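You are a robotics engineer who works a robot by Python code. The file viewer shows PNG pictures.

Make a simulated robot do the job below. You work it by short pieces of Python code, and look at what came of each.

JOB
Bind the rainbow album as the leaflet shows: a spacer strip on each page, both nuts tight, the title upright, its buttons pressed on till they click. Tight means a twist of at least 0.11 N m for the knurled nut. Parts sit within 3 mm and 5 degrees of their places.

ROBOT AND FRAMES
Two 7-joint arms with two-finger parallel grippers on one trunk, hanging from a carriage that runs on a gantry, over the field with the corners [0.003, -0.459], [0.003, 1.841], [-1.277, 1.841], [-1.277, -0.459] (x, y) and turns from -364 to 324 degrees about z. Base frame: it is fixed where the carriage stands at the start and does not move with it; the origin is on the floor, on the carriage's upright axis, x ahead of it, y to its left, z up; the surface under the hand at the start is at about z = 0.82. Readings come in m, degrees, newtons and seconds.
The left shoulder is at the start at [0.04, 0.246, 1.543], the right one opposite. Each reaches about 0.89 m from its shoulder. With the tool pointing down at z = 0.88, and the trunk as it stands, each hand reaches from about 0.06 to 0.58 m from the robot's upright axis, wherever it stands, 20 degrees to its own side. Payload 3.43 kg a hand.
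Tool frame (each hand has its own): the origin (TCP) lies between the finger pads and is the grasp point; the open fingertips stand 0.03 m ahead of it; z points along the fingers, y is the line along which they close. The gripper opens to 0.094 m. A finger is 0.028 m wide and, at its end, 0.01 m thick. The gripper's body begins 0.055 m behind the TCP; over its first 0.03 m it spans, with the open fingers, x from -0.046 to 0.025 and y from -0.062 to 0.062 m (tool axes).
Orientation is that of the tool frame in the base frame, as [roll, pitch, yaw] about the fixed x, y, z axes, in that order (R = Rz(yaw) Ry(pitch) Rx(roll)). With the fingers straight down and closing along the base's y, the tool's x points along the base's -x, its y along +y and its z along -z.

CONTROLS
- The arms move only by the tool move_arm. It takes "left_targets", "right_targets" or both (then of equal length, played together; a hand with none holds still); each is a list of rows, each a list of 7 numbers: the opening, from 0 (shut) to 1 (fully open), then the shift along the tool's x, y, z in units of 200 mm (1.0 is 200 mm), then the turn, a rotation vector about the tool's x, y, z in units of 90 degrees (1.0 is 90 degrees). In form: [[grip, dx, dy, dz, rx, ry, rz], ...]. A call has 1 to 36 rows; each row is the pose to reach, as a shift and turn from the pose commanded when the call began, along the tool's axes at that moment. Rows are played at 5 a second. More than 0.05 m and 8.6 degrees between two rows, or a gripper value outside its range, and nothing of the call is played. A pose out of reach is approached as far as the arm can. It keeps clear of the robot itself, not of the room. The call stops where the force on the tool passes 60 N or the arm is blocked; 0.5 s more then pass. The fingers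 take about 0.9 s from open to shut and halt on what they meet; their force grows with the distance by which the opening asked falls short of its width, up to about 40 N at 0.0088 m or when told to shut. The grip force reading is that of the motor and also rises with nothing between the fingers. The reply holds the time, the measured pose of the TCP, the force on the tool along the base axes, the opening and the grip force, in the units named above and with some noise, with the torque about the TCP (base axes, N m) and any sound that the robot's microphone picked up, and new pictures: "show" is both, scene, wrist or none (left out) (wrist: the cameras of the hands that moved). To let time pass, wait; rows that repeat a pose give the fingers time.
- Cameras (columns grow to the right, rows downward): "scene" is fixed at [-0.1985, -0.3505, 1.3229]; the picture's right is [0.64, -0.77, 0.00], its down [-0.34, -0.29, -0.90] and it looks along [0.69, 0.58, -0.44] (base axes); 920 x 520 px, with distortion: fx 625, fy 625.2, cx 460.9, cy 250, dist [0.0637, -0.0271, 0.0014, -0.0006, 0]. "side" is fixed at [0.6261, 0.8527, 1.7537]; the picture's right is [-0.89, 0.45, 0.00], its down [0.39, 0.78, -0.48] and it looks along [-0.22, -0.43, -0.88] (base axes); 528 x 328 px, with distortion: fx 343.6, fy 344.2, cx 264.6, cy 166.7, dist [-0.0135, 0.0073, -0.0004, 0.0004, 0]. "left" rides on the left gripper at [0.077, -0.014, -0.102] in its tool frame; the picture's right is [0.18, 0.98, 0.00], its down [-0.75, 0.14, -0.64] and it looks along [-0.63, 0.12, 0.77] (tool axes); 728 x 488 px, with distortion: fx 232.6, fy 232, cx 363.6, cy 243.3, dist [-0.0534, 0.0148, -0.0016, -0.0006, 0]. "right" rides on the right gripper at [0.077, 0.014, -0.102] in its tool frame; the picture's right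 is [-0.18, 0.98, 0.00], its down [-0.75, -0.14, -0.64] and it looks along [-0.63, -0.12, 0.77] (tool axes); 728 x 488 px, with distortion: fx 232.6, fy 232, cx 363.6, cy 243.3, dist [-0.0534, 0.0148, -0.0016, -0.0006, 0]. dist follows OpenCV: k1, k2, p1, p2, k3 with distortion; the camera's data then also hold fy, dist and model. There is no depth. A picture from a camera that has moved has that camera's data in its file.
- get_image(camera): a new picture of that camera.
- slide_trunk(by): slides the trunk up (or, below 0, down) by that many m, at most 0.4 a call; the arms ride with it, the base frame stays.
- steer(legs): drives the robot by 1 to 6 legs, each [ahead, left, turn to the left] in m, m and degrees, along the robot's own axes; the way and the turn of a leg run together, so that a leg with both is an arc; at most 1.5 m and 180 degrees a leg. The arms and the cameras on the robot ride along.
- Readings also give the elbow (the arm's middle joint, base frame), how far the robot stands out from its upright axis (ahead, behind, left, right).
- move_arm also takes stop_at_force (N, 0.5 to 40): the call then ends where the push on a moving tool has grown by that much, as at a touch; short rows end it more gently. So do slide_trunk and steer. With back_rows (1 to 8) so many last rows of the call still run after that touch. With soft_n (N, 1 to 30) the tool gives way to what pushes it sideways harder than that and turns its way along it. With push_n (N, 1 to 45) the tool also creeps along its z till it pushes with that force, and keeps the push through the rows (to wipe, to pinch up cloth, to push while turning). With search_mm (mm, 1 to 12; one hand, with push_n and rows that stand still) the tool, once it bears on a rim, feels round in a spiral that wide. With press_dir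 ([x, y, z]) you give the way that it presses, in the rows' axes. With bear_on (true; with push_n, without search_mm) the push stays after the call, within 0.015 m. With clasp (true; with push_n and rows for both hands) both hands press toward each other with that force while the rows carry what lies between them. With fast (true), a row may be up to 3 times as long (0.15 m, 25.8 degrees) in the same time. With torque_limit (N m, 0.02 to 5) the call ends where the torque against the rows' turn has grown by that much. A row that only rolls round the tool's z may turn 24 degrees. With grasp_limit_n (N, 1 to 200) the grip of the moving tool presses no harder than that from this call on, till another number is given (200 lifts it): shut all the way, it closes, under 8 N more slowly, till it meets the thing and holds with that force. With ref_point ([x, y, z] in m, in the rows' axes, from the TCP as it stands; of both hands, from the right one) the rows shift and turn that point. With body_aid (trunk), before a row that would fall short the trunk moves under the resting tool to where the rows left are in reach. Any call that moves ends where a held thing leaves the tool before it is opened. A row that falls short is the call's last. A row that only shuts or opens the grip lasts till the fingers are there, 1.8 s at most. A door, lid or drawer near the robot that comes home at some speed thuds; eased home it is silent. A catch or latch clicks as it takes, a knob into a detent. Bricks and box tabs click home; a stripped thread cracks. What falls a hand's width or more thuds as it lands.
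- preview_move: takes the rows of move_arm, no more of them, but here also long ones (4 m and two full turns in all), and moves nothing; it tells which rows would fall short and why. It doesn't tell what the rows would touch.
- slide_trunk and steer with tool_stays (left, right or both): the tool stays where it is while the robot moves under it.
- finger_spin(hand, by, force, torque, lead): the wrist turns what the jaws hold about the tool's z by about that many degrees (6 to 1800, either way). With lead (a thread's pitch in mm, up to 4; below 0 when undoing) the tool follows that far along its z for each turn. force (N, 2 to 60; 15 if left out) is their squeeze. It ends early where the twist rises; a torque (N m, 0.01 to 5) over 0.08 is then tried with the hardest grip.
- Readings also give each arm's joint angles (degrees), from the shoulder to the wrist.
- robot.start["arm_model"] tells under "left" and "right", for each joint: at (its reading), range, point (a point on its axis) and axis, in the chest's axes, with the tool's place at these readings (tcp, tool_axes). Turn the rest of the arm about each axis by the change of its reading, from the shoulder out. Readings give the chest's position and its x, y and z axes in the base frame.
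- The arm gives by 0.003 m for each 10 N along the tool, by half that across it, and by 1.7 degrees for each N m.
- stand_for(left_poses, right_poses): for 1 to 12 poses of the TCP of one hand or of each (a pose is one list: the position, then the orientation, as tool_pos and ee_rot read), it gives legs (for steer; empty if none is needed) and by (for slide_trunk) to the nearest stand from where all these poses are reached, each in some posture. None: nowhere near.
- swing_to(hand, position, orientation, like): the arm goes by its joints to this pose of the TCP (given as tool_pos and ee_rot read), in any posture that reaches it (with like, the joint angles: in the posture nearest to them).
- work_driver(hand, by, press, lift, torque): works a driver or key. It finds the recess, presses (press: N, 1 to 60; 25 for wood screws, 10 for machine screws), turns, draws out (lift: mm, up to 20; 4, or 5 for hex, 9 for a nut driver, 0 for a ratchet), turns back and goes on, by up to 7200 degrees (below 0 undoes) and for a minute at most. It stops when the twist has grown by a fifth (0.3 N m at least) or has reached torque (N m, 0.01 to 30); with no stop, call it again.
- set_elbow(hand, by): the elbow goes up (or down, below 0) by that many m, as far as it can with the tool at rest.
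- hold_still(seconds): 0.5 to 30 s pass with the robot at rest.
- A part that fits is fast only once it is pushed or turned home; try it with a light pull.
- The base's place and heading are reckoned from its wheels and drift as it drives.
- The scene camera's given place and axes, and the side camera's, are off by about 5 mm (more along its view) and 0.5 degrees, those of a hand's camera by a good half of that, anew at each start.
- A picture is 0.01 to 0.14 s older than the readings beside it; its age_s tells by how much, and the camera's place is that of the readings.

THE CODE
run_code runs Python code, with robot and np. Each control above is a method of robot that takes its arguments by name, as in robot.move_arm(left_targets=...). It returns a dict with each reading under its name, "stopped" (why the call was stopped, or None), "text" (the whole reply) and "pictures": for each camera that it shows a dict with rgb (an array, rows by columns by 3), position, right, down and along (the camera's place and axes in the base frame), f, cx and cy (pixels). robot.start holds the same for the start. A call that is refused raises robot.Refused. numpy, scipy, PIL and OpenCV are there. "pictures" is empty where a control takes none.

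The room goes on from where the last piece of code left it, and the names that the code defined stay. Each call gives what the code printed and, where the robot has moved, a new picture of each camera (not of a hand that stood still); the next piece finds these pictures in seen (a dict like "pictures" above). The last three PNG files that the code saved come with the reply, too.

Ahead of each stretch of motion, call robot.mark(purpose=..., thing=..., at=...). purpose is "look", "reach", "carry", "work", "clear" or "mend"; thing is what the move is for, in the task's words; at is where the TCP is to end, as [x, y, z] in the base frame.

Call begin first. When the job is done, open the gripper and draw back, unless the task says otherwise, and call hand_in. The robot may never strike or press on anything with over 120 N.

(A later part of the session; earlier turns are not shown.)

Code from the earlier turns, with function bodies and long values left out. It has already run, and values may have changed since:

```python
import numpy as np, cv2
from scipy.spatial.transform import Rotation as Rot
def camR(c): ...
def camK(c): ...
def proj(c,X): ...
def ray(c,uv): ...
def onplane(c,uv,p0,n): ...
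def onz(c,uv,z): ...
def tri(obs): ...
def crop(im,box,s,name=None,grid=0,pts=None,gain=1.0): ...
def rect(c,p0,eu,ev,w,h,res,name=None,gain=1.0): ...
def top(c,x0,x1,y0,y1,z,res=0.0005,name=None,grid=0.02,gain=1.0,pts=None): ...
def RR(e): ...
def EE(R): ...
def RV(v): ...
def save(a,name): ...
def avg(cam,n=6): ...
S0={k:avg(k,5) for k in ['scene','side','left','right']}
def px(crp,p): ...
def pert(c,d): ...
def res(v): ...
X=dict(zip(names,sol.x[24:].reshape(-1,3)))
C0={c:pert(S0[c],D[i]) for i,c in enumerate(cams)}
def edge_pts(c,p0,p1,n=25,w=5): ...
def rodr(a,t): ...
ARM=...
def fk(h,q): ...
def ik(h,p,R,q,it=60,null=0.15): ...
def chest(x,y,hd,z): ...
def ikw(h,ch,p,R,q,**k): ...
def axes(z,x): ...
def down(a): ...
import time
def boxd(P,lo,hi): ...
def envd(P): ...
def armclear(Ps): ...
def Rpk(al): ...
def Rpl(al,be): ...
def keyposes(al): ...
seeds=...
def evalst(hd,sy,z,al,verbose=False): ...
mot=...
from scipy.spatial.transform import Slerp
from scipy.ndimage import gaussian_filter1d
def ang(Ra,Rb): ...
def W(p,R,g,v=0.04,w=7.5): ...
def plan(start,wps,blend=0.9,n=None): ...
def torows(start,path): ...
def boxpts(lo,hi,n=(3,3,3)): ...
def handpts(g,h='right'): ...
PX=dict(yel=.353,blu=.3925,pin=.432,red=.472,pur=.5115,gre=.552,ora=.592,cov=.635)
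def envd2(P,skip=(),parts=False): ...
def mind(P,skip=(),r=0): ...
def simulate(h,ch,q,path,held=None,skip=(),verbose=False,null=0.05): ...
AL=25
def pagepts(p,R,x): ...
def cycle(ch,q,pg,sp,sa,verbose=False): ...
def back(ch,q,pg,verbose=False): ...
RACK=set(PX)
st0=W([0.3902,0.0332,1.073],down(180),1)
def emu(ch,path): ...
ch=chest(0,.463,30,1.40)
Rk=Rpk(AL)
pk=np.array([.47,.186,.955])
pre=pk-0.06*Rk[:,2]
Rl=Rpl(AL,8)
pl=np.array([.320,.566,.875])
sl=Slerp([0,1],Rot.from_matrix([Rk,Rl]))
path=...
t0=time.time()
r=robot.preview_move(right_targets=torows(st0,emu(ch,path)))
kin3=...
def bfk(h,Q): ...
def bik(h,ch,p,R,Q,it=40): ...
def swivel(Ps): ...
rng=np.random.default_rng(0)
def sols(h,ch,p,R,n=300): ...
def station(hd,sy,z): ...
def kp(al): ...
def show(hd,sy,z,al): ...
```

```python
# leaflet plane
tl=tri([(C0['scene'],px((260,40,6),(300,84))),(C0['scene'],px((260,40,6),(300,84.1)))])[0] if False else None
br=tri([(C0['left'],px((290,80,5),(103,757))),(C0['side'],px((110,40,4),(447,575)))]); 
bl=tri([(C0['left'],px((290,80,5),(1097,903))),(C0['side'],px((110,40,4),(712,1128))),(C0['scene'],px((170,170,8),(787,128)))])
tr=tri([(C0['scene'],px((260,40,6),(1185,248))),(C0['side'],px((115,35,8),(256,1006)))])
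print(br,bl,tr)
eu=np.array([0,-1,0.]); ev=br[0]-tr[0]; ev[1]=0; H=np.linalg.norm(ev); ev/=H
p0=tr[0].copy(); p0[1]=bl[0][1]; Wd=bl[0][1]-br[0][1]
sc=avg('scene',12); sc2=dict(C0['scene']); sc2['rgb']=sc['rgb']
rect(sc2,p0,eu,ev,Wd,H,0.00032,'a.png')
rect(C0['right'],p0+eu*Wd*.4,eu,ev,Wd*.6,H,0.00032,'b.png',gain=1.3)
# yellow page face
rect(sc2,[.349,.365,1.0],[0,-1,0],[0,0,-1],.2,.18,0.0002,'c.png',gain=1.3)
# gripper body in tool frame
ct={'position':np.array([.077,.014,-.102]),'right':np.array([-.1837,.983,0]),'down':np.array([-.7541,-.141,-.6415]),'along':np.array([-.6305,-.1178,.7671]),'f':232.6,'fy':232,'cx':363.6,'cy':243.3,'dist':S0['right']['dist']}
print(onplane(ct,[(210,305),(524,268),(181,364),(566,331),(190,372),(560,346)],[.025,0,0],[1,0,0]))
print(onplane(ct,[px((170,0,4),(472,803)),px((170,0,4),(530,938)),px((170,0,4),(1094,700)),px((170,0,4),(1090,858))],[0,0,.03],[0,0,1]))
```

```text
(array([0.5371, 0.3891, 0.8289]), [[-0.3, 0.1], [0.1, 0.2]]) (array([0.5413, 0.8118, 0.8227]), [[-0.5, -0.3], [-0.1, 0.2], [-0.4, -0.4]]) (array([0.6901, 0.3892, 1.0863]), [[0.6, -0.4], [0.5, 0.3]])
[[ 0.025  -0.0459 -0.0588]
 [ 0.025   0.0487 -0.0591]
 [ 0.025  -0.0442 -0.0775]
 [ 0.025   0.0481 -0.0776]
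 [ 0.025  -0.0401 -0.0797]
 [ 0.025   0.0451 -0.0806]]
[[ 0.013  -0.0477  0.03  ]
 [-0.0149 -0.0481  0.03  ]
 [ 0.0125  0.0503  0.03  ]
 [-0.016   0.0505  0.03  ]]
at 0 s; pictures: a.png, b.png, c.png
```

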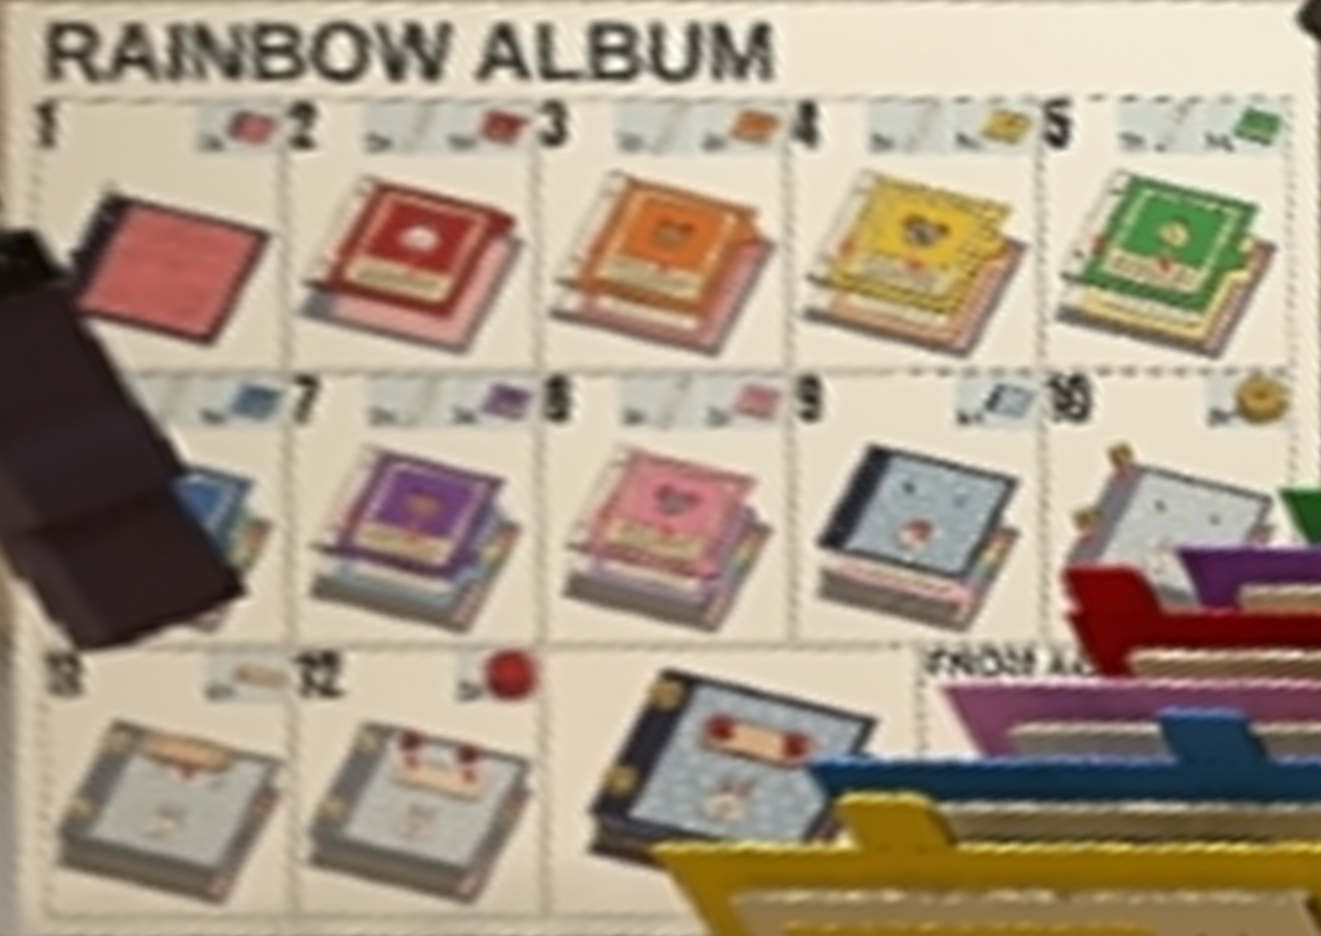

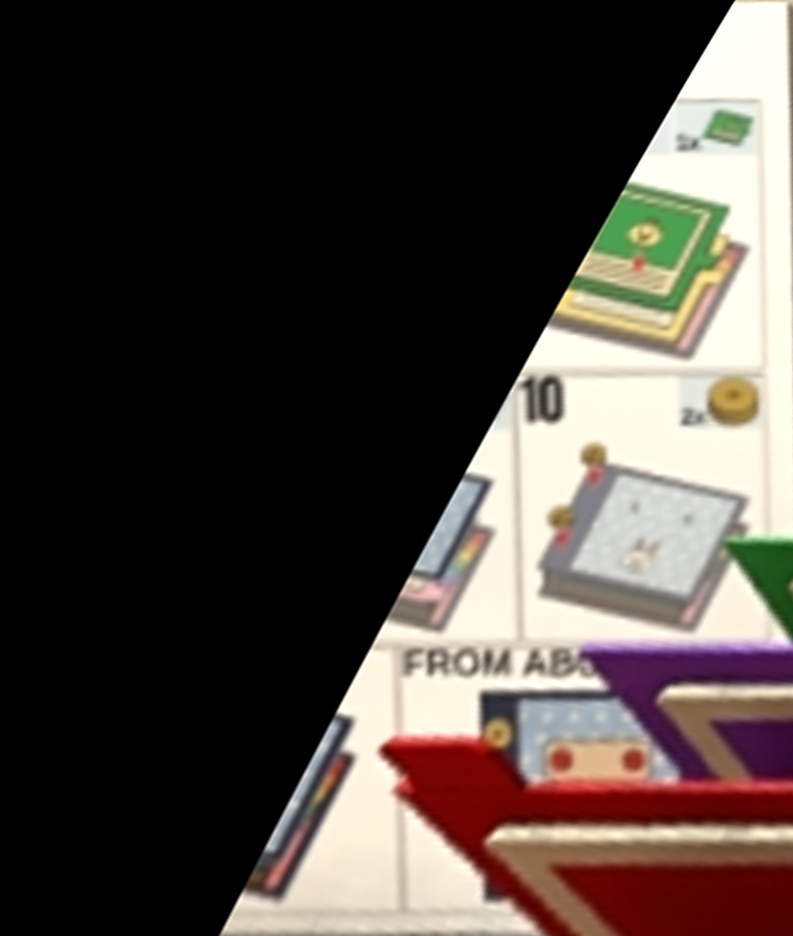

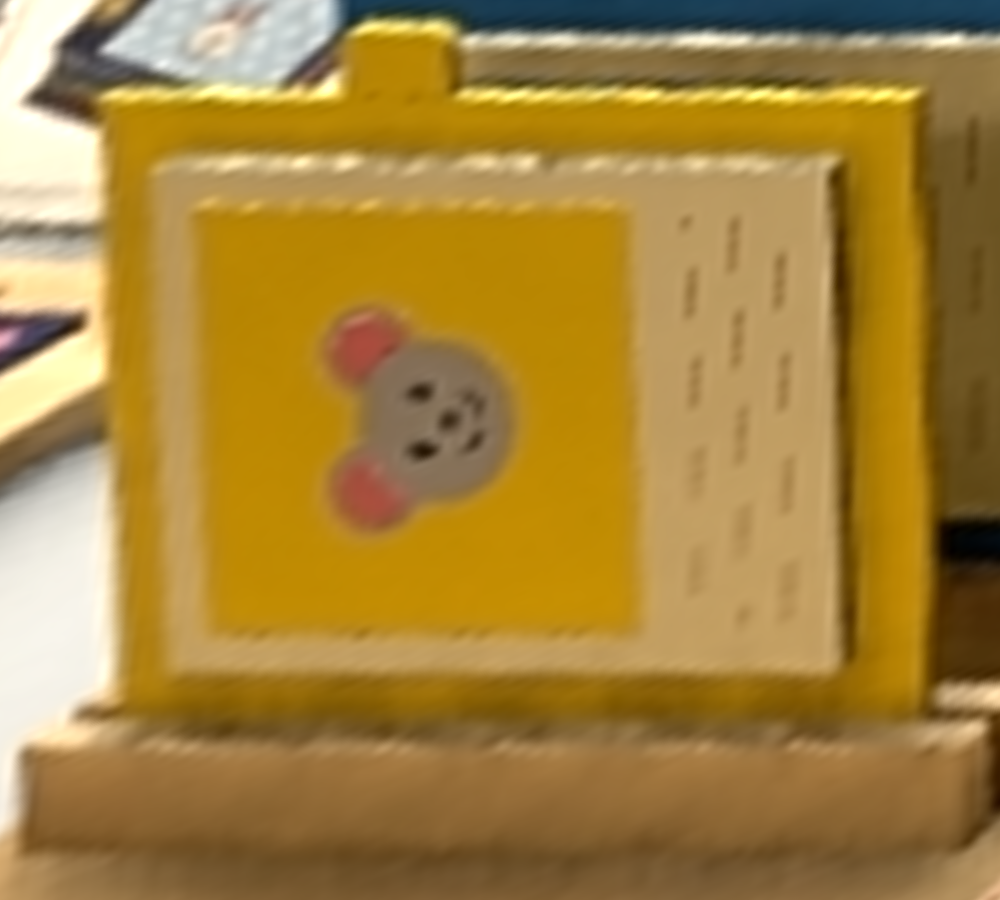

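```python
AL=30
def Rpk(al=AL): return RV([-al,0,0])@axes([0,1,0],[0,0,-1])
def Rpl(be,al=AL): return RV([-be,0,0])@RV([0,0,al])@axes([1,0,0],[0,1,0])
ZC=1.47
def prt(name,path,w,q,Ps): print('%-8s'%name,len(path),' '.join('%s %d%s@%d'%(k,*v) for k,v in w.items()),np.round(np.degrees(q)).astype(int).tolist(),np.round(Ps[3],2))
def rf(ch,p,R): o,Rc=ch; return np.array([o[0],o[1],0])+Rc@np.array(p),Rc@R
RCAR=([.31,-.09,1.05],Rpl(4))
for null in [0,0.05]:
    RACK=set(PX); q=ARM['right']['q0'].copy(); cur=W([.39,.033,1.003],down(180),1); first=True
    for pg,y,hd in [('red',0,0),('ora',0.03,25),('yel',.1,0),('gre',0.0,20),('blu',.1,0),('pur',0.03,0),('pin',.1,0),('cov',.08,30)]:
        ch=chest(0,y,hd,ZC); Rk=Rpk(); pk=np.array([PX[pg]-.002,.188,.955]); pre=pk-.06*Rk[:,2]
        if not first: cur=W(*rf(ch,[.33,-.08,1.06],Rpk()),.25)
        path=plan(cur,[W(pre,Rk,.25),W(pk,Rk,.25)]); q,w,Ps=simulate('right',ch,q,path,skip=(pg,),null=null); prt(pg+' pick',path,w,q,Ps)
        held=pagepts(pk,Rk,PX[pg]); RACK.discard(pg)
        pe,Re=rf(ch,*RCAR)
        path=plan(W(pk,Rk,0),[W(pk+[0,0,.2],Rk,0),W(pe+[0,0,.05],Re,0),W(pe,Re,0)]); q,w,Ps=simulate('right',ch,q,path,held,skip=('slots','tray'),null=null); prt('  lift',path,w,q,Ps)
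        ch=chest(0,.58,0,ZC); pl=np.array([.3225,.566,.875]); Rl=Rpl(8)
        path=plan(W(*rf(ch,*RCAR),0),[W(pl+[0,0,.045],Rl,0),W(pl,Rl,0)]); q,w,Ps=simulate('right',ch,q,path,held,null=null); prt('  place',path,w,q,Ps)
        path=plan(W(pl,Rl,.12),[W(pl-.06*Rl[:,2],Rl,.12),W(pl-.06*Rl[:,2]+[0,0,.06],Rl,.12),W(*rf(ch,[.33,-.08,1.06],Rpk()),.25)]); q,w,Ps=simulate('right',ch,q,path,null=null); prt('  back',path,w,q,Ps)
        first=False
RACK=set(PX)
```

```text
in@0 held 31table@0 [-41, -22, 16, 111, -57, 7, 64] [-0.15 -0.13  1.21]
  place  7 err 0@0 lim 1@0 arm 74table@6 body 3board@6 fin 19album@6 held 15album@6 [-21, -15, 10, 63, -49, 25, 39] [-0.05  0.42  1.15]
  back   21 err 0@0 lim 3@19 arm 57yel@13 body 13table@0 fin 16album@0 [-2, 25, -9, 109, -81, -8, 16] [0.06 0.2  1.16]
ora pick 11 err 0@0 lim 3@0 arm 113cov@10 body 27cov@10 fin 1gre@7 [33, 13, -17, 40, -58, -3, -7] [ 0.35 -0.15  1.21]
  lift   23 err 0@0 lim 0@19 arm 121cov@0 body 37cov@0 fin 20gre@0 held 30gre@4 [-41, -22, 16, 111, -57, 7, 64] [-0.08 -0.15  1.21]
  place  7 err 0@0 lim 1@0 arm 74table@6 body 3board@6 fin 19album@6 held 15album@6 [-21, -15, 11, 63, -49, 25, 39] [-0.05  0.42  1.15]
  back   21 err 0@0 lim 2@20 arm 57yel@13 body 13table@0 fin 16album@0 [-2, 25, -9, 109, -82, -8, 16] [0.06 0.2  1.16]
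yel pick 8 err 0@0 lim 4@0 arm 116blu@7 body 30blu@7 fin 10blu@5 [5, 6, -27, 80, -62, -19, -4] [ 0.1  -0.17  1.14]
  lift   25 err 0@0 lim 3@5 arm 125blu@0 body 41blu@0 fin 21blu@0 held 31table@0 [-42, -18, 13, 112, -52, 9, 66] [-0.15 -0.05  1.21]
  place  7 err 0@0 lim 4@0 arm 74table@6 body 3board@6 fin 19album@6 held 15album@6 [-22, -13, 6, 64, -45, 27, 42] [-0.05  0.41  1.15]
  back   21 err 0@0 lim 7@19 arm 87blu@14 body 13table@0 fin 16album@0 [-2, 28, -13, 109, -77, -6, 17] [0.06 0.18 1.17]
gre pick 10 err 0@0 lim 8@0 arm 115pur@9 body 30pur@9 fin 4pur@6 [32, 7, -25, 44, -54, -4, -4] [ 0.32 -0.18  1.2 ]
  lift   23 err 0@0 lim 4@19 arm 124pur@0 body 41pur@0 fin 21pur@0 held 31table@0 [-42, -18, 12, 112, -52, 9, 66] [-0.09 -0.19  1.21]
  place  7 err 0@0 lim 5@0 arm 74table@6 body 3board@6 fin 19album@6 held 15album@6 [-22, -13, 6, 64, -45, 27, 42] [-0.05  0.41  1.15]
  back   21 err 0@0 lim 7@19 arm 87blu@14 body 13table@0 fin 16album@0 [-2, 29, -13, 109, -77, -6, 18] [0.06 0.18 1.17]
blu pick 8 err 0@0 lim 8@0 arm 116pin@7 body 30pin@7 fin 10pin@6 [13, 7, -31, 73, -61, -14, -2] [ 0.14 -0.17  1.15]
  lift   25 err 0@0 lim 6@5 arm 125pin@0 body 41pin@0 fin 21pin@0 held 31table@0 [-43, -15, 10, 112, -48, 10, 67] [-0.16 -0.06  1.21]
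  place  7 err 0@0 lim 8@0 arm 74table@6 body 3board@6 fin 19album@6 held 15album@6 [-22, -12, 3, 65, -42, 29, 45] [-0.06  0.4   1.15]
  back   21 err 0@0 lim 10@20 arm 91table@0 body 13table@0 fin 16album@0 [-1, 31, -16, 110, -74, -4, 18] [0.07 0.16 1.18]
pur pick 11 err 0@0 lim 10@0 arm 128pin@10 body 37pin@10 fin 43pin@6 [48, -13, -50, 13, -54, 13, -8] [ 0.3  -0.12  1.27]
  lift   25 err 0@0 lim 0@19 arm 136pin@0 body 47pin@0 fin 60pin@0 held 31table@0 [-41, -22, 16, 111, -57, 7, 64] [-0.15 -0.1   1.21]
  place  7 err 0@0 lim 1@0 arm 74table@6 body 3board@6 fin 19album@6 held 15album@6 [-21, -15, 11, 63, -49, 25, 39] [-0.05  0.42  1.15]
  back   21 err 0@0 lim 3@19 arm 91table@0 body 13table@0 fin 16album@0 [-2, 25, -9, 109, -81, -8, 16] [0.06 0.2  1.16]
pin pick 8 err 0@0 lim 4@0 arm 167tray@7 body 81tray@7 fin 76slots@7 [19, 4, -28, 63, -63, -14, -6] [ 0.18 -0.15  1.16]
  lift   25 err 0@0 lim 2@21 arm 197table@0 body 111table@0 fin 130table@0 held 31table@0 [-42, -20, 14, 112, -54, 8, 65] [-0.15 -0.04  1.21]
  place  7 err 0@0 lim 3@0 arm 74table@6 body 3board@6 fin 19album@6 held 15album@6 [-22, -14, 8, 64, -47, 26, 41] [-0.05  0.41  1.15]
  back   21 err 0@0 lim 5@19 arm 91table@0 body 13table@0 fin 16album@0 [-2, 27, -11, 109, -79, -7, 17] [0.06 0.19 1.16]
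cov pick 12 err 0@0 lim 5@0 arm 111wall@11 body 81tray@11 fin 76slots@11 [33, 22, -16, 36, -62, 5, -7] [ 0.39 -0.12  1.22]
  lift   22 err 0@0 lim 0@19 arm 109wall@3 body 112table@0 fin 131table@0 held 32table@0 [-41, -22, 16, 111, -57, 7, 64] [-0.06 -0.1   1.21]
  place  7 err 0@0 lim 1@0 arm 74table@6 body 3board@6 fin 19album@6 held 15album@6 [-21, -15, 11, 63, -49, 25, 39] [-0.05  0.42  1.15]
  back   21 err 0@0 lim 2@20 arm 91table@0 body 13table@0 fin 16album@0 [-2, 25, -9, 109, -82, -8, 16] [0.06 0.2  1.16]
red pick 18 err 0@0 lim 5@8 arm 115pin@17 body 30pin@17 fin 8pin@15 [31, -14, -19, 33, -56, -20, -23] [ 0.23 -0.15  1.21]
  lift   25 err 0@0 lim 10@0 arm 124pin@0 body 41pin@0 fin 20pin@0 held 31table@0 [-44, 3, -6, 114, -24, 15, 76] [-0.17 -0.26  1.2 ]
  place  7 err 0@0 lim 22@4 arm 74table@6 body 3board@6 fin 19album@6 held 15album@6 [-22, -1, -18, 69, -15, 35, 66] [-0.06  0.35  1.15]
  back   21 err 0@0 lim 24@0 arm 57yel@13 body 13table@0 fin 16album@0 [12, 50, -43, 113, -49, 6, 27] [0.11 0.09 1.25]
ora pick 11 err 0@0 lim 34@0 arm 113cov@10 body 27cov@10 fin 1gre@7 [38, 23, -51, 49, -41, 16, 18] [ 0.38 -0.19  1.23]
  lift   23 err 0@0 lim 21@18 arm 121cov@0 body 37cov@0 fin 20gre@0 held 30gre@4 [-39, 20, -23, 115, 1, 17, 87] [ 0.02 -0.35  1.2 ]
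  place  7 err 0@0 lim 29@0 arm 74table@6 body 3board@6 fin 19album@6 held 15album@6 [-19, 6, -33, 70, 4, 36, 80] [-0.05  0.32  1.14]
  back   21 err 0@0 lim 30@20 arm 57yel@13 body 13table@0 fin 16album@0 [22, 55, -57, 114, -40, 8, 30] [0.14 0.07 1.27]
yel pick 8 err 0@0 lim 33@0 arm 116blu@7 body 30blu@7 fin 10blu@5 [25, 24, -67, 85, -35, 0, 20] [ 0.19 -0.26  1.18]
  lift   25 err 0@0 lim 21@19 arm 125blu@0 body 41blu@0 fin 21blu@0 held 31table@0 [-31, 32, -38, 114, 19, 16, 94] [-0.09 -0.31  1.2 ]
  place  7 err 0@0 lim 33@6 arm 74table@6 body 3board@6 fin 19album@6 held 15album@6 [-16, 10, -45, 69, 19, 35, 92] [-0.03  0.3   1.14]
  back   21 err 0@0 lim 30@19 arm 87blu@14 body 13table@0 fin 16album@0 [30, 57, -69, 114, -33, 10, 33] [0.15 0.06 1.3 ]
gre pick 10 err 0@0 lim 33@0 arm 115pur@9 body 30pur@9 fin 4pur@6 [43, 20, -69, 53, -28, 17, 31] [ 0.37 -0.22  1.24]
  lift   23 err 0@0 lim 22@17 arm 124pur@0 body 41pur@0 fin 21pur@0 held 31table@0 [-28, 35, -44, 114, 25, 15, 97] [ 0.07 -0.42  1.2 ]
  place  7 err 0@0 lim 34@0 arm 74table@6 body 3board@6 fin 19album@6 held 15album@6 [-14, 11, -49, 68, 25, 34, 95] [-0.02  0.29  1.14]
  back   21 err 0@0 lim 30@19 arm 87blu@14 body 13table@0 fin 16album@0 [33, 58, -73, 114, -31, 10, 34] [0.16 0.06 1.3 ]
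blu pick 8 err 0@0 lim 33@0 arm 116pin@7 body 30pin@7 fin 10pin@6 [36, 23, -78, 79, -29, 8, 27] [ 0.23 -0.25  1.21]
  lift   25 err 0@0 lim 22@18 arm 125pin@0 body 41pin@0 fin 21pin@0 held 31table@0 [-24, 38, -50, 114, 31, 14, 99] [-0.06 -0.34  1.2 ]
  place  7 err 0@0 lim 35@0 arm 74table@6 body 3board@6 fin 19album@6 held 15album@6 [-12, 12, -53, 68, 29, 33, 99] [-0.01  0.29  1.14]
  back   21 err 0@0 lim 30@18 arm 91table@0 body 13table@0 fin 16album@0 [36, 58, -77, 114, -29, 11, 35] [0.17 0.06 1.31]
pur pick 11 err 0@0 lim 21@10 arm 128pin@10 body 37pin@10 fin 43pin@6 [50, -2, -85, 37, -31, 26, 29] [ 0.3  -0.18  1.26]
  lift   25 err 0@0 lim 22@20 arm 136pin@0 body 47pin@0 fin 60pin@0 held 31table@0 [-27, 36, -45, 114, 26, 15, 97] [-0.07 -0.4   1.2 ]
  place  7 err 0@0 lim 34@0 arm 74table@6 body 3board@6 fin 19album@6 held 15album@6 [-14, 12, -50, 68, 25, 33, 96] [-0.02  0.29  1.14]
  back   21 err 0@0 lim 30@19 arm 91table@0 body 13table@0 fin 16album@0 [34, 58, -73, 114, -30, 10, 34] [0.16 0.06 1.3 ]
pin pick 8 err 0@0 lim 33@0 arm 167tray@7 body 81tray@7 fin 76slots@7 [40, 20, -78, 71, -31, 12, 28] [ 0.26 -0.23  1.22]
  lift   25 err 0@0 lim 22@19 arm 197table@0 body 111table@0 fin 130table@0 held 31table@0 [-25, 37, -49, 114, 29, 14, 99] [-0.06 -0.33  1.2 ]
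  place  7 err 0@0 lim 34@0 arm 74table@6 body 3board@6 fin 19album@6 held 15album@6 [-12, 12, -52, 68, 29, 33, 98] [-0.01  0.29  1.14]
  back   21 err 0@0 lim 30@18 arm 91table@0 body 13table@0 fin 16album@0 [36, 58, -76, 114, -29, 11, 35] [0.17 0.06 1.31]
cov pick 12 err 0@0 lim 32@0 arm 112wall@10 body 81tray@11 fin 76slots@11 [43, 37, -71, 53, -23, 30, 37] [ 0.42 -0.17  1.27]
  lift   22 err 0@0 lim 21@17 arm 112wall@0 body 112table@0 fin 131table@0 held 32table@0 [-19, 41, -58, 113, 37, 13, 102] [ 0.2  -0.32  1.21]
  place  7 err 0@0 lim 35@0 arm 74table@6 body 3board@6 fin 19album@6 held 15album@6 [-10, 13, -58, 67, 35, 31, 104] [-0.    0.28  1.14]
  back   21 err 0@0 lim 29@20 arm 91table@0 body 13table@0 fin 16album@0 [40, 59, -81, 115, -26, 11, 36] [0.17 0.06 1.32]
at 0 s; pictures: none, as the robot has not moved
```

```python
def pv(h,start,path):
    r=robot.preview_move(**{h+'_targets':torows(start,path)}); return r['text']
Rk=Rpk(); pk=np.array([.470,.188,.955]); pre=pk-.06*Rk[:,2]
chA=chest(0,0,0,ZC); chB=chest(0,.58,0,ZC); pl=np.array([.3225,.566,.875]); Rl=Rpl(8)
p1=emu(chA,[(pre,Rk,1),(pk,Rk,1),(pk+[0,0,.19],Rk,1),(np.array([.34,-.2,1.08]),Rpl(4),1)])+emu(chB,[(pl+[0,0,.05],Rl,1),(pl,Rl,1),(pl-.06*Rl[:,2],Rl,1),(np.array([.33,.5,1.06]),Rk,1)])
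print(pv('right',st0,p1))
stL=W([0.3376,0.4542,1.0745],down(180),1)
p2=emu(chA,[(np.array([.42,.33,1.05]),RV([0,-10,0])@down(160),1),(np.array([.478,.1,1.04]),RV([0,-10,0])@down(110),1),(np.array([.478,.015,.865]),down(100),1),(np.array([.46,.05,1.04]),RV([0,-10,0])@down(130),1),(np.array([.40,.16,1.05]),RV([0,-10,0])@down(180),1),(np.array([.40,.16,.97]),down(180),1),(np.array([.40,.10,.87]),down(180),1)])
print(pv('left',stL,p2))
```

```text
every row is in reach
left hand would fall short: row 3, 4, 5, 6, 7 (row 3: the arm would meet the other arm; short by 0.164 m and 12.0 degrees; the last pose is in reach with the trunk moved by -0.4 m; with body_aid the robot looks for a place from which the rows are in reach)
at 0 s; pictures: scene, side
```

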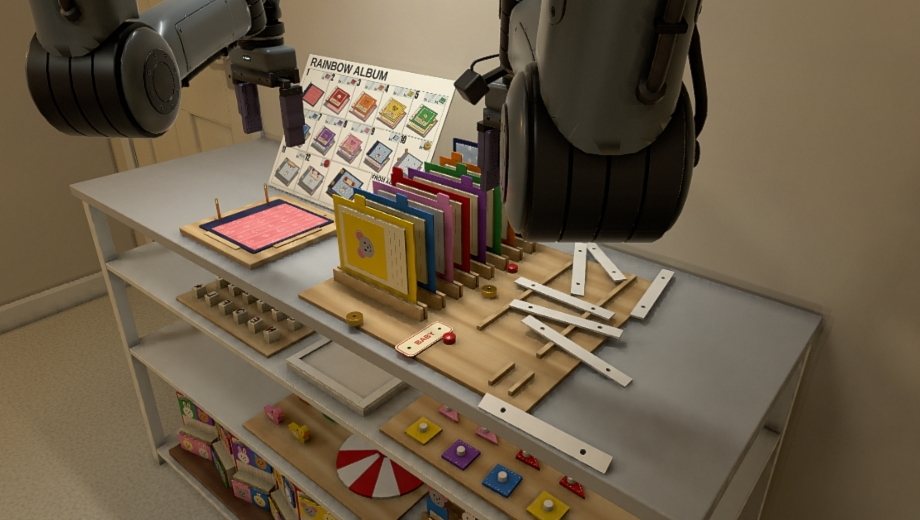

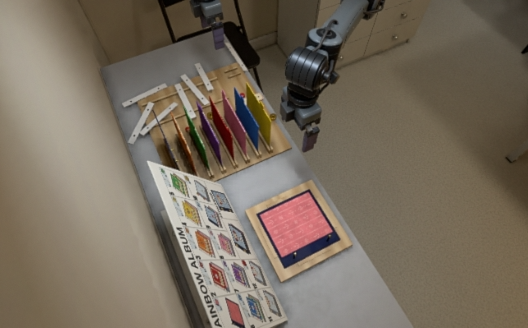

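```python
ex=r'''
LOG=[]; LAST=dict(robot.start); CMD={}
def meas(h,r=None):
    r=r or LAST; return np.array(r[h+'_tool_pos'],float),RR(r[h+'_ee_rot'])
def rep(r,hands=('left','right')):
    global LAST
    LAST=r; LOG.append({k:v for k,v in r.items() if k!='pictures'})
    s='t %.1f stopped=%s base %s chest z %.4f'%(r['time_s'],r['stopped'],r['robot x, y, heading'],r['chest position'][2])
    for h in hands:
        s+='\n %s pos %s rot %s F %s M %s open %.4f grip %.1f q %s'%(h,np.round(np.array(r[h+'_tool_pos'])*1000,1).tolist(),r[h+'_ee_rot'],r[h+'_ft_force'],r[h+'_moment'],r[h+'_opening'],r[h+'_grasp_force'],np.round(r[h+'_joint angles']).astype(int).tolist())
        if h in CMD:
            p,R=meas(h,r); s+=' dev %s %s'%(np.round((p-CMD[h]['p'])*1000,1).tolist(),np.round(np.degrees(Rot.from_matrix(R@CMD[h]['R'].T).as_rotvec()),1).tolist())
    ex=[k for k in r if k not in robot.start and k!='pictures']
    for k in ex: s+='\n  %s: %s'%(k,r[k])
    print(s); return r
def resync(h,g=None):
    p,R=meas(h); CMD[h]=W(p,R,CMD[h]['g'] if g is None else g)
def play(left=None,right=None,preview=False,**kw):
    paths={h:list(p) for h,p in (('left',left),('right',right)) if p is not None}
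    n=max(len(p) for p in paths.values())
    for h in paths: paths[h]+=[paths[h][-1]]*(n-len(paths[h]))
    args={h+'_targets':torows(CMD[h],p) for h,p in paths.items()}
    if preview: return robot.preview_move(**args)['text']
    r=robot.move_arm(**args,**kw)
    for h,p in paths.items(): CMD[h]=W(*p[-1])
    rep(r,tuple(paths)); return r
def go(h,wps,blend=0.9,n=None): return plan(CMD[h],wps,blend,n)
def hold(h,n,g=None): return [(CMD[h]['p'],CMD[h]['R'],CMD[h]['g'] if g is None else g)]*n
def curch(r=None):
    r=r or LAST; return np.array(r['chest position'],float),RV([0,0,r['robot x, y, heading'][2]])
def curq(h): return np.radians(LAST[h+'_joint angles'])
'''
open('ex.py','w').write(ex); exec(ex)
CMD['left']=W([0.3376,0.4542,1.0745],down(180),1); CMD['right']=W([0.3902,0.0332,1.073],down(180),1)
Rk=Rpk(); pk=np.array([.4705,.188,.955]); pre=pk-.06*Rk[:,2]
robot.mark(purpose='reach',thing='red page',at=pk.tolist())
r=robot.slide_trunk(by=-0.07)
for h in CMD: CMD[h]['p']=CMD[h]['p']+[0,0,-0.07]
rep(r)
path=go('right',[W([.45,.085,1.0],Slerp([0,1],Rot.from_matrix([CMD['right']['R'],Rk]))(.8).as_matrix(),.3),W(pre,Rk,.25)])
for nl in [0,.05]:
    q,w,Ps=simulate('right',curch(),curq('right'),path,null=nl); prt('sim',path,w,q,Ps)
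print(play(right=path,preview=True))
if w['fin'][0]>8 and w['body'][0]>10: r=play(right=path)
```

```text
t 1.4 stopped=None base [-0.0003, 0.0009, 0.1] chest z 1.4729
 left pos [338.7, 455.0, 1005.6] rot [179.9, -0.1, -179.9] F [-0.2, -0.3, 0.3] M [0.02, 0.02, 0.04] open 0.0938 grip 0.0 q [-3, -3, 35, 109, -1, -105, -34] dev [1.1, 0.8, 1.1] [0.1, 0.1, 0.1]
 right pos [389.7, 33.8, 1002.1] rot [-180.0, 0.0, -180.0] F [-0.2, 0.7, -0.8] M [-0.04, 0.0, 0.02] open 0.0940 grip 0.0 q [8, -6, -39, 93, 2, -103, 37] dev [-0.5, 0.6, -0.9] [-0.0, 0.0, 0.0]
sim      17 err -5@9 lim 0@9 arm 171red@16 body 90red@16 fin 12red@16 [22, -19, 8, 49, -68, -47, -30] [ 0.19 -0.14  1.18]
sim      17 err 0@0 lim 2@9 arm 171red@16 body 90red@16 fin 12red@16 [24, -11, -10, 50, -67, -30, -18] [ 0.2  -0.18  1.18]
every row is in reach
t 5.7 stopped=None base [-0.0004, 0.0009, 0.1] chest z 1.4730
 right pos [470.6, 135.9, 986.3] rot [179.9, 59.9, -90.0] F [-0.1, -0.1, -0.1] M [0.01, -0.02, 0.0] open 0.0241 grip 0.1 q [25, -8, -16, 51, -66, -26, -14] dev [0.1, -0.1, 1.3] [-0.1, 0.1, 0.1]
  right joints allow a turn about the tool's z of: [30.0, -260.0]
at 6 s; pictures: scene, right, left, side
```

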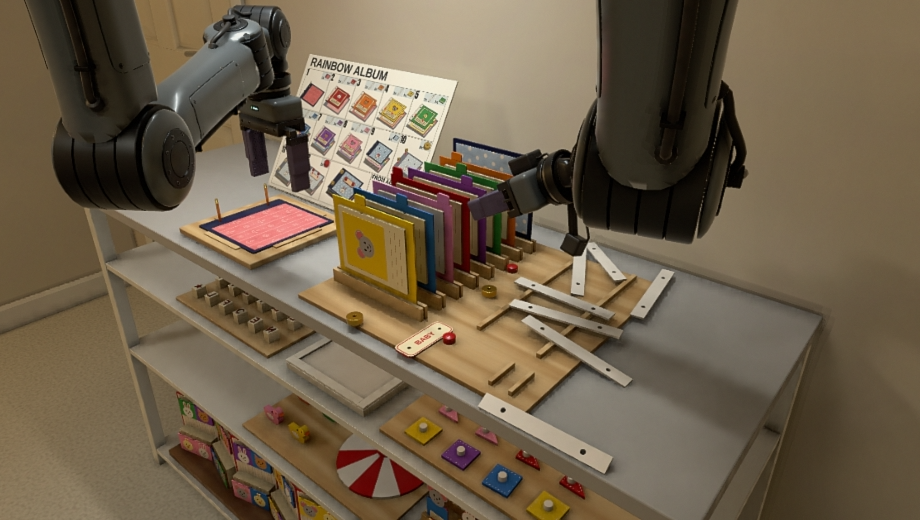

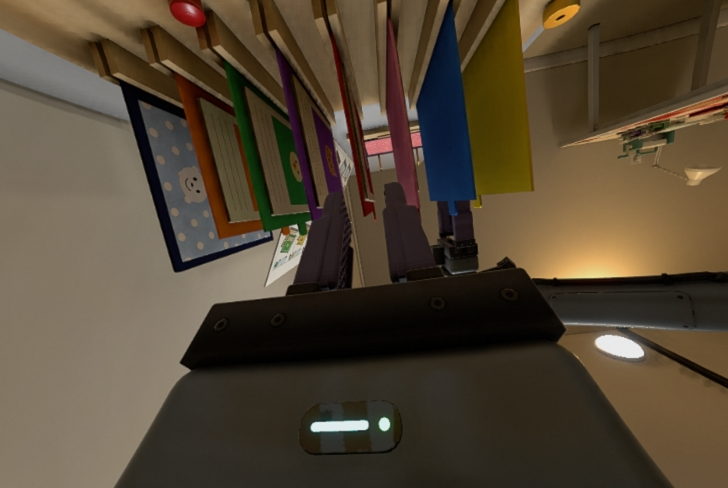

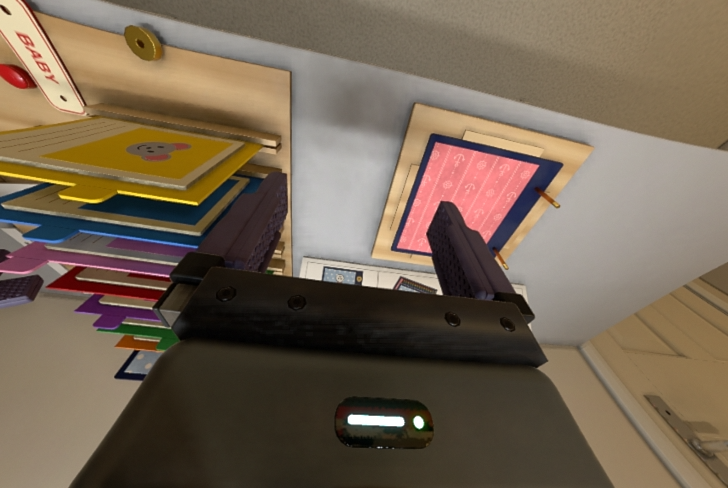

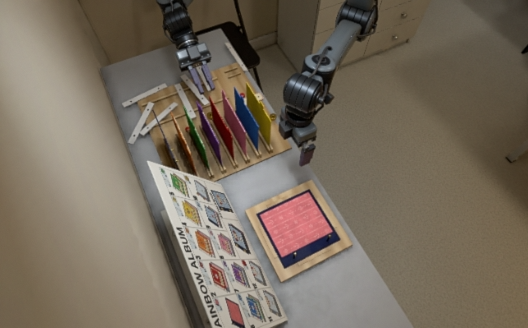

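```python
S1={k:avg(k,5) for k in ['scene','side','left','right']}
print(LAST['text'][:1500])
K=['yel_r','yel_l','blu_r','blu_l','pin_r','red_r','red_l','pur_r','pur_l','gre_l','ora_l','cov_l','cov_r','nut1','but2']
crop(S1['right']['rgb'],(80,0,340,290),5,'a.png',grid=20,gain=1.8,pts=proj(S1['right'],[X[k] for k in K]))
crop(S1['right']['rgb'],(310,0,600,290),5,'b.png',grid=20,gain=1.8,pts=proj(S1['right'],[X[k] for k in K]))
crop(S1['left']['rgb'],(360,90,610,280),6,'c.png',grid=20,pts=proj(S1['left'],[X[k] for k in ['postA_base','postA_tip','postB_tip','pink_nl','pink_nr','pink_fr','board_nr','board_nl']]))
```

```text
time_s: 5.7
left_tool_pos: [0.3384, 0.455, 1.0051]
left_ee_rot: [179.9, -0.1, -179.9]
left_ft_force: [-0.3, 0.0, 0.4]
left_moment: [-0.03, 0.0, -0.01]
left_opening: 0.0938
left_grasp_force: 0.0
left_joint angles: [-3.3, -2.7, 35.3, 109.3, -1.2, -105.0, -34.2]
left_elbow: [0.0465, 0.2494, 1.1334]
right_tool_pos: [0.4706, 0.1359, 0.9863]
right_ee_rot: [179.9, 59.9, -90.0]
right_ft_force: [-0.1, -0.1, -0.1]
right_moment: [0.01, -0.02, 0.0]
right_opening: 0.0241
right_grasp_force: 0.1
right_joint angles: [24.7, -8.3, -15.7, 50.9, -65.7, -26.2, -14.1]
right_elbow: [0.2076, -0.1867, 1.1828]
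right joints allow a turn about the tool's z of: [30.0, -260.0]
trunk travel left (down, up): [-0.626, 0.155]
robot x, y, heading: [-0.0004, 0.0009, 0.1]
stands out: [0.519, 0.094, 0.516, 0.311]
chest position: [-0.0009, -0.0008, 1.473]
chest axes: [[1.0, 0.0, 0.0001], [0.0, 1.0, 0.0], [-0.0001, 0.0, 1.0]]
at 6 s; pictures: a.png, b.png, c.png
```

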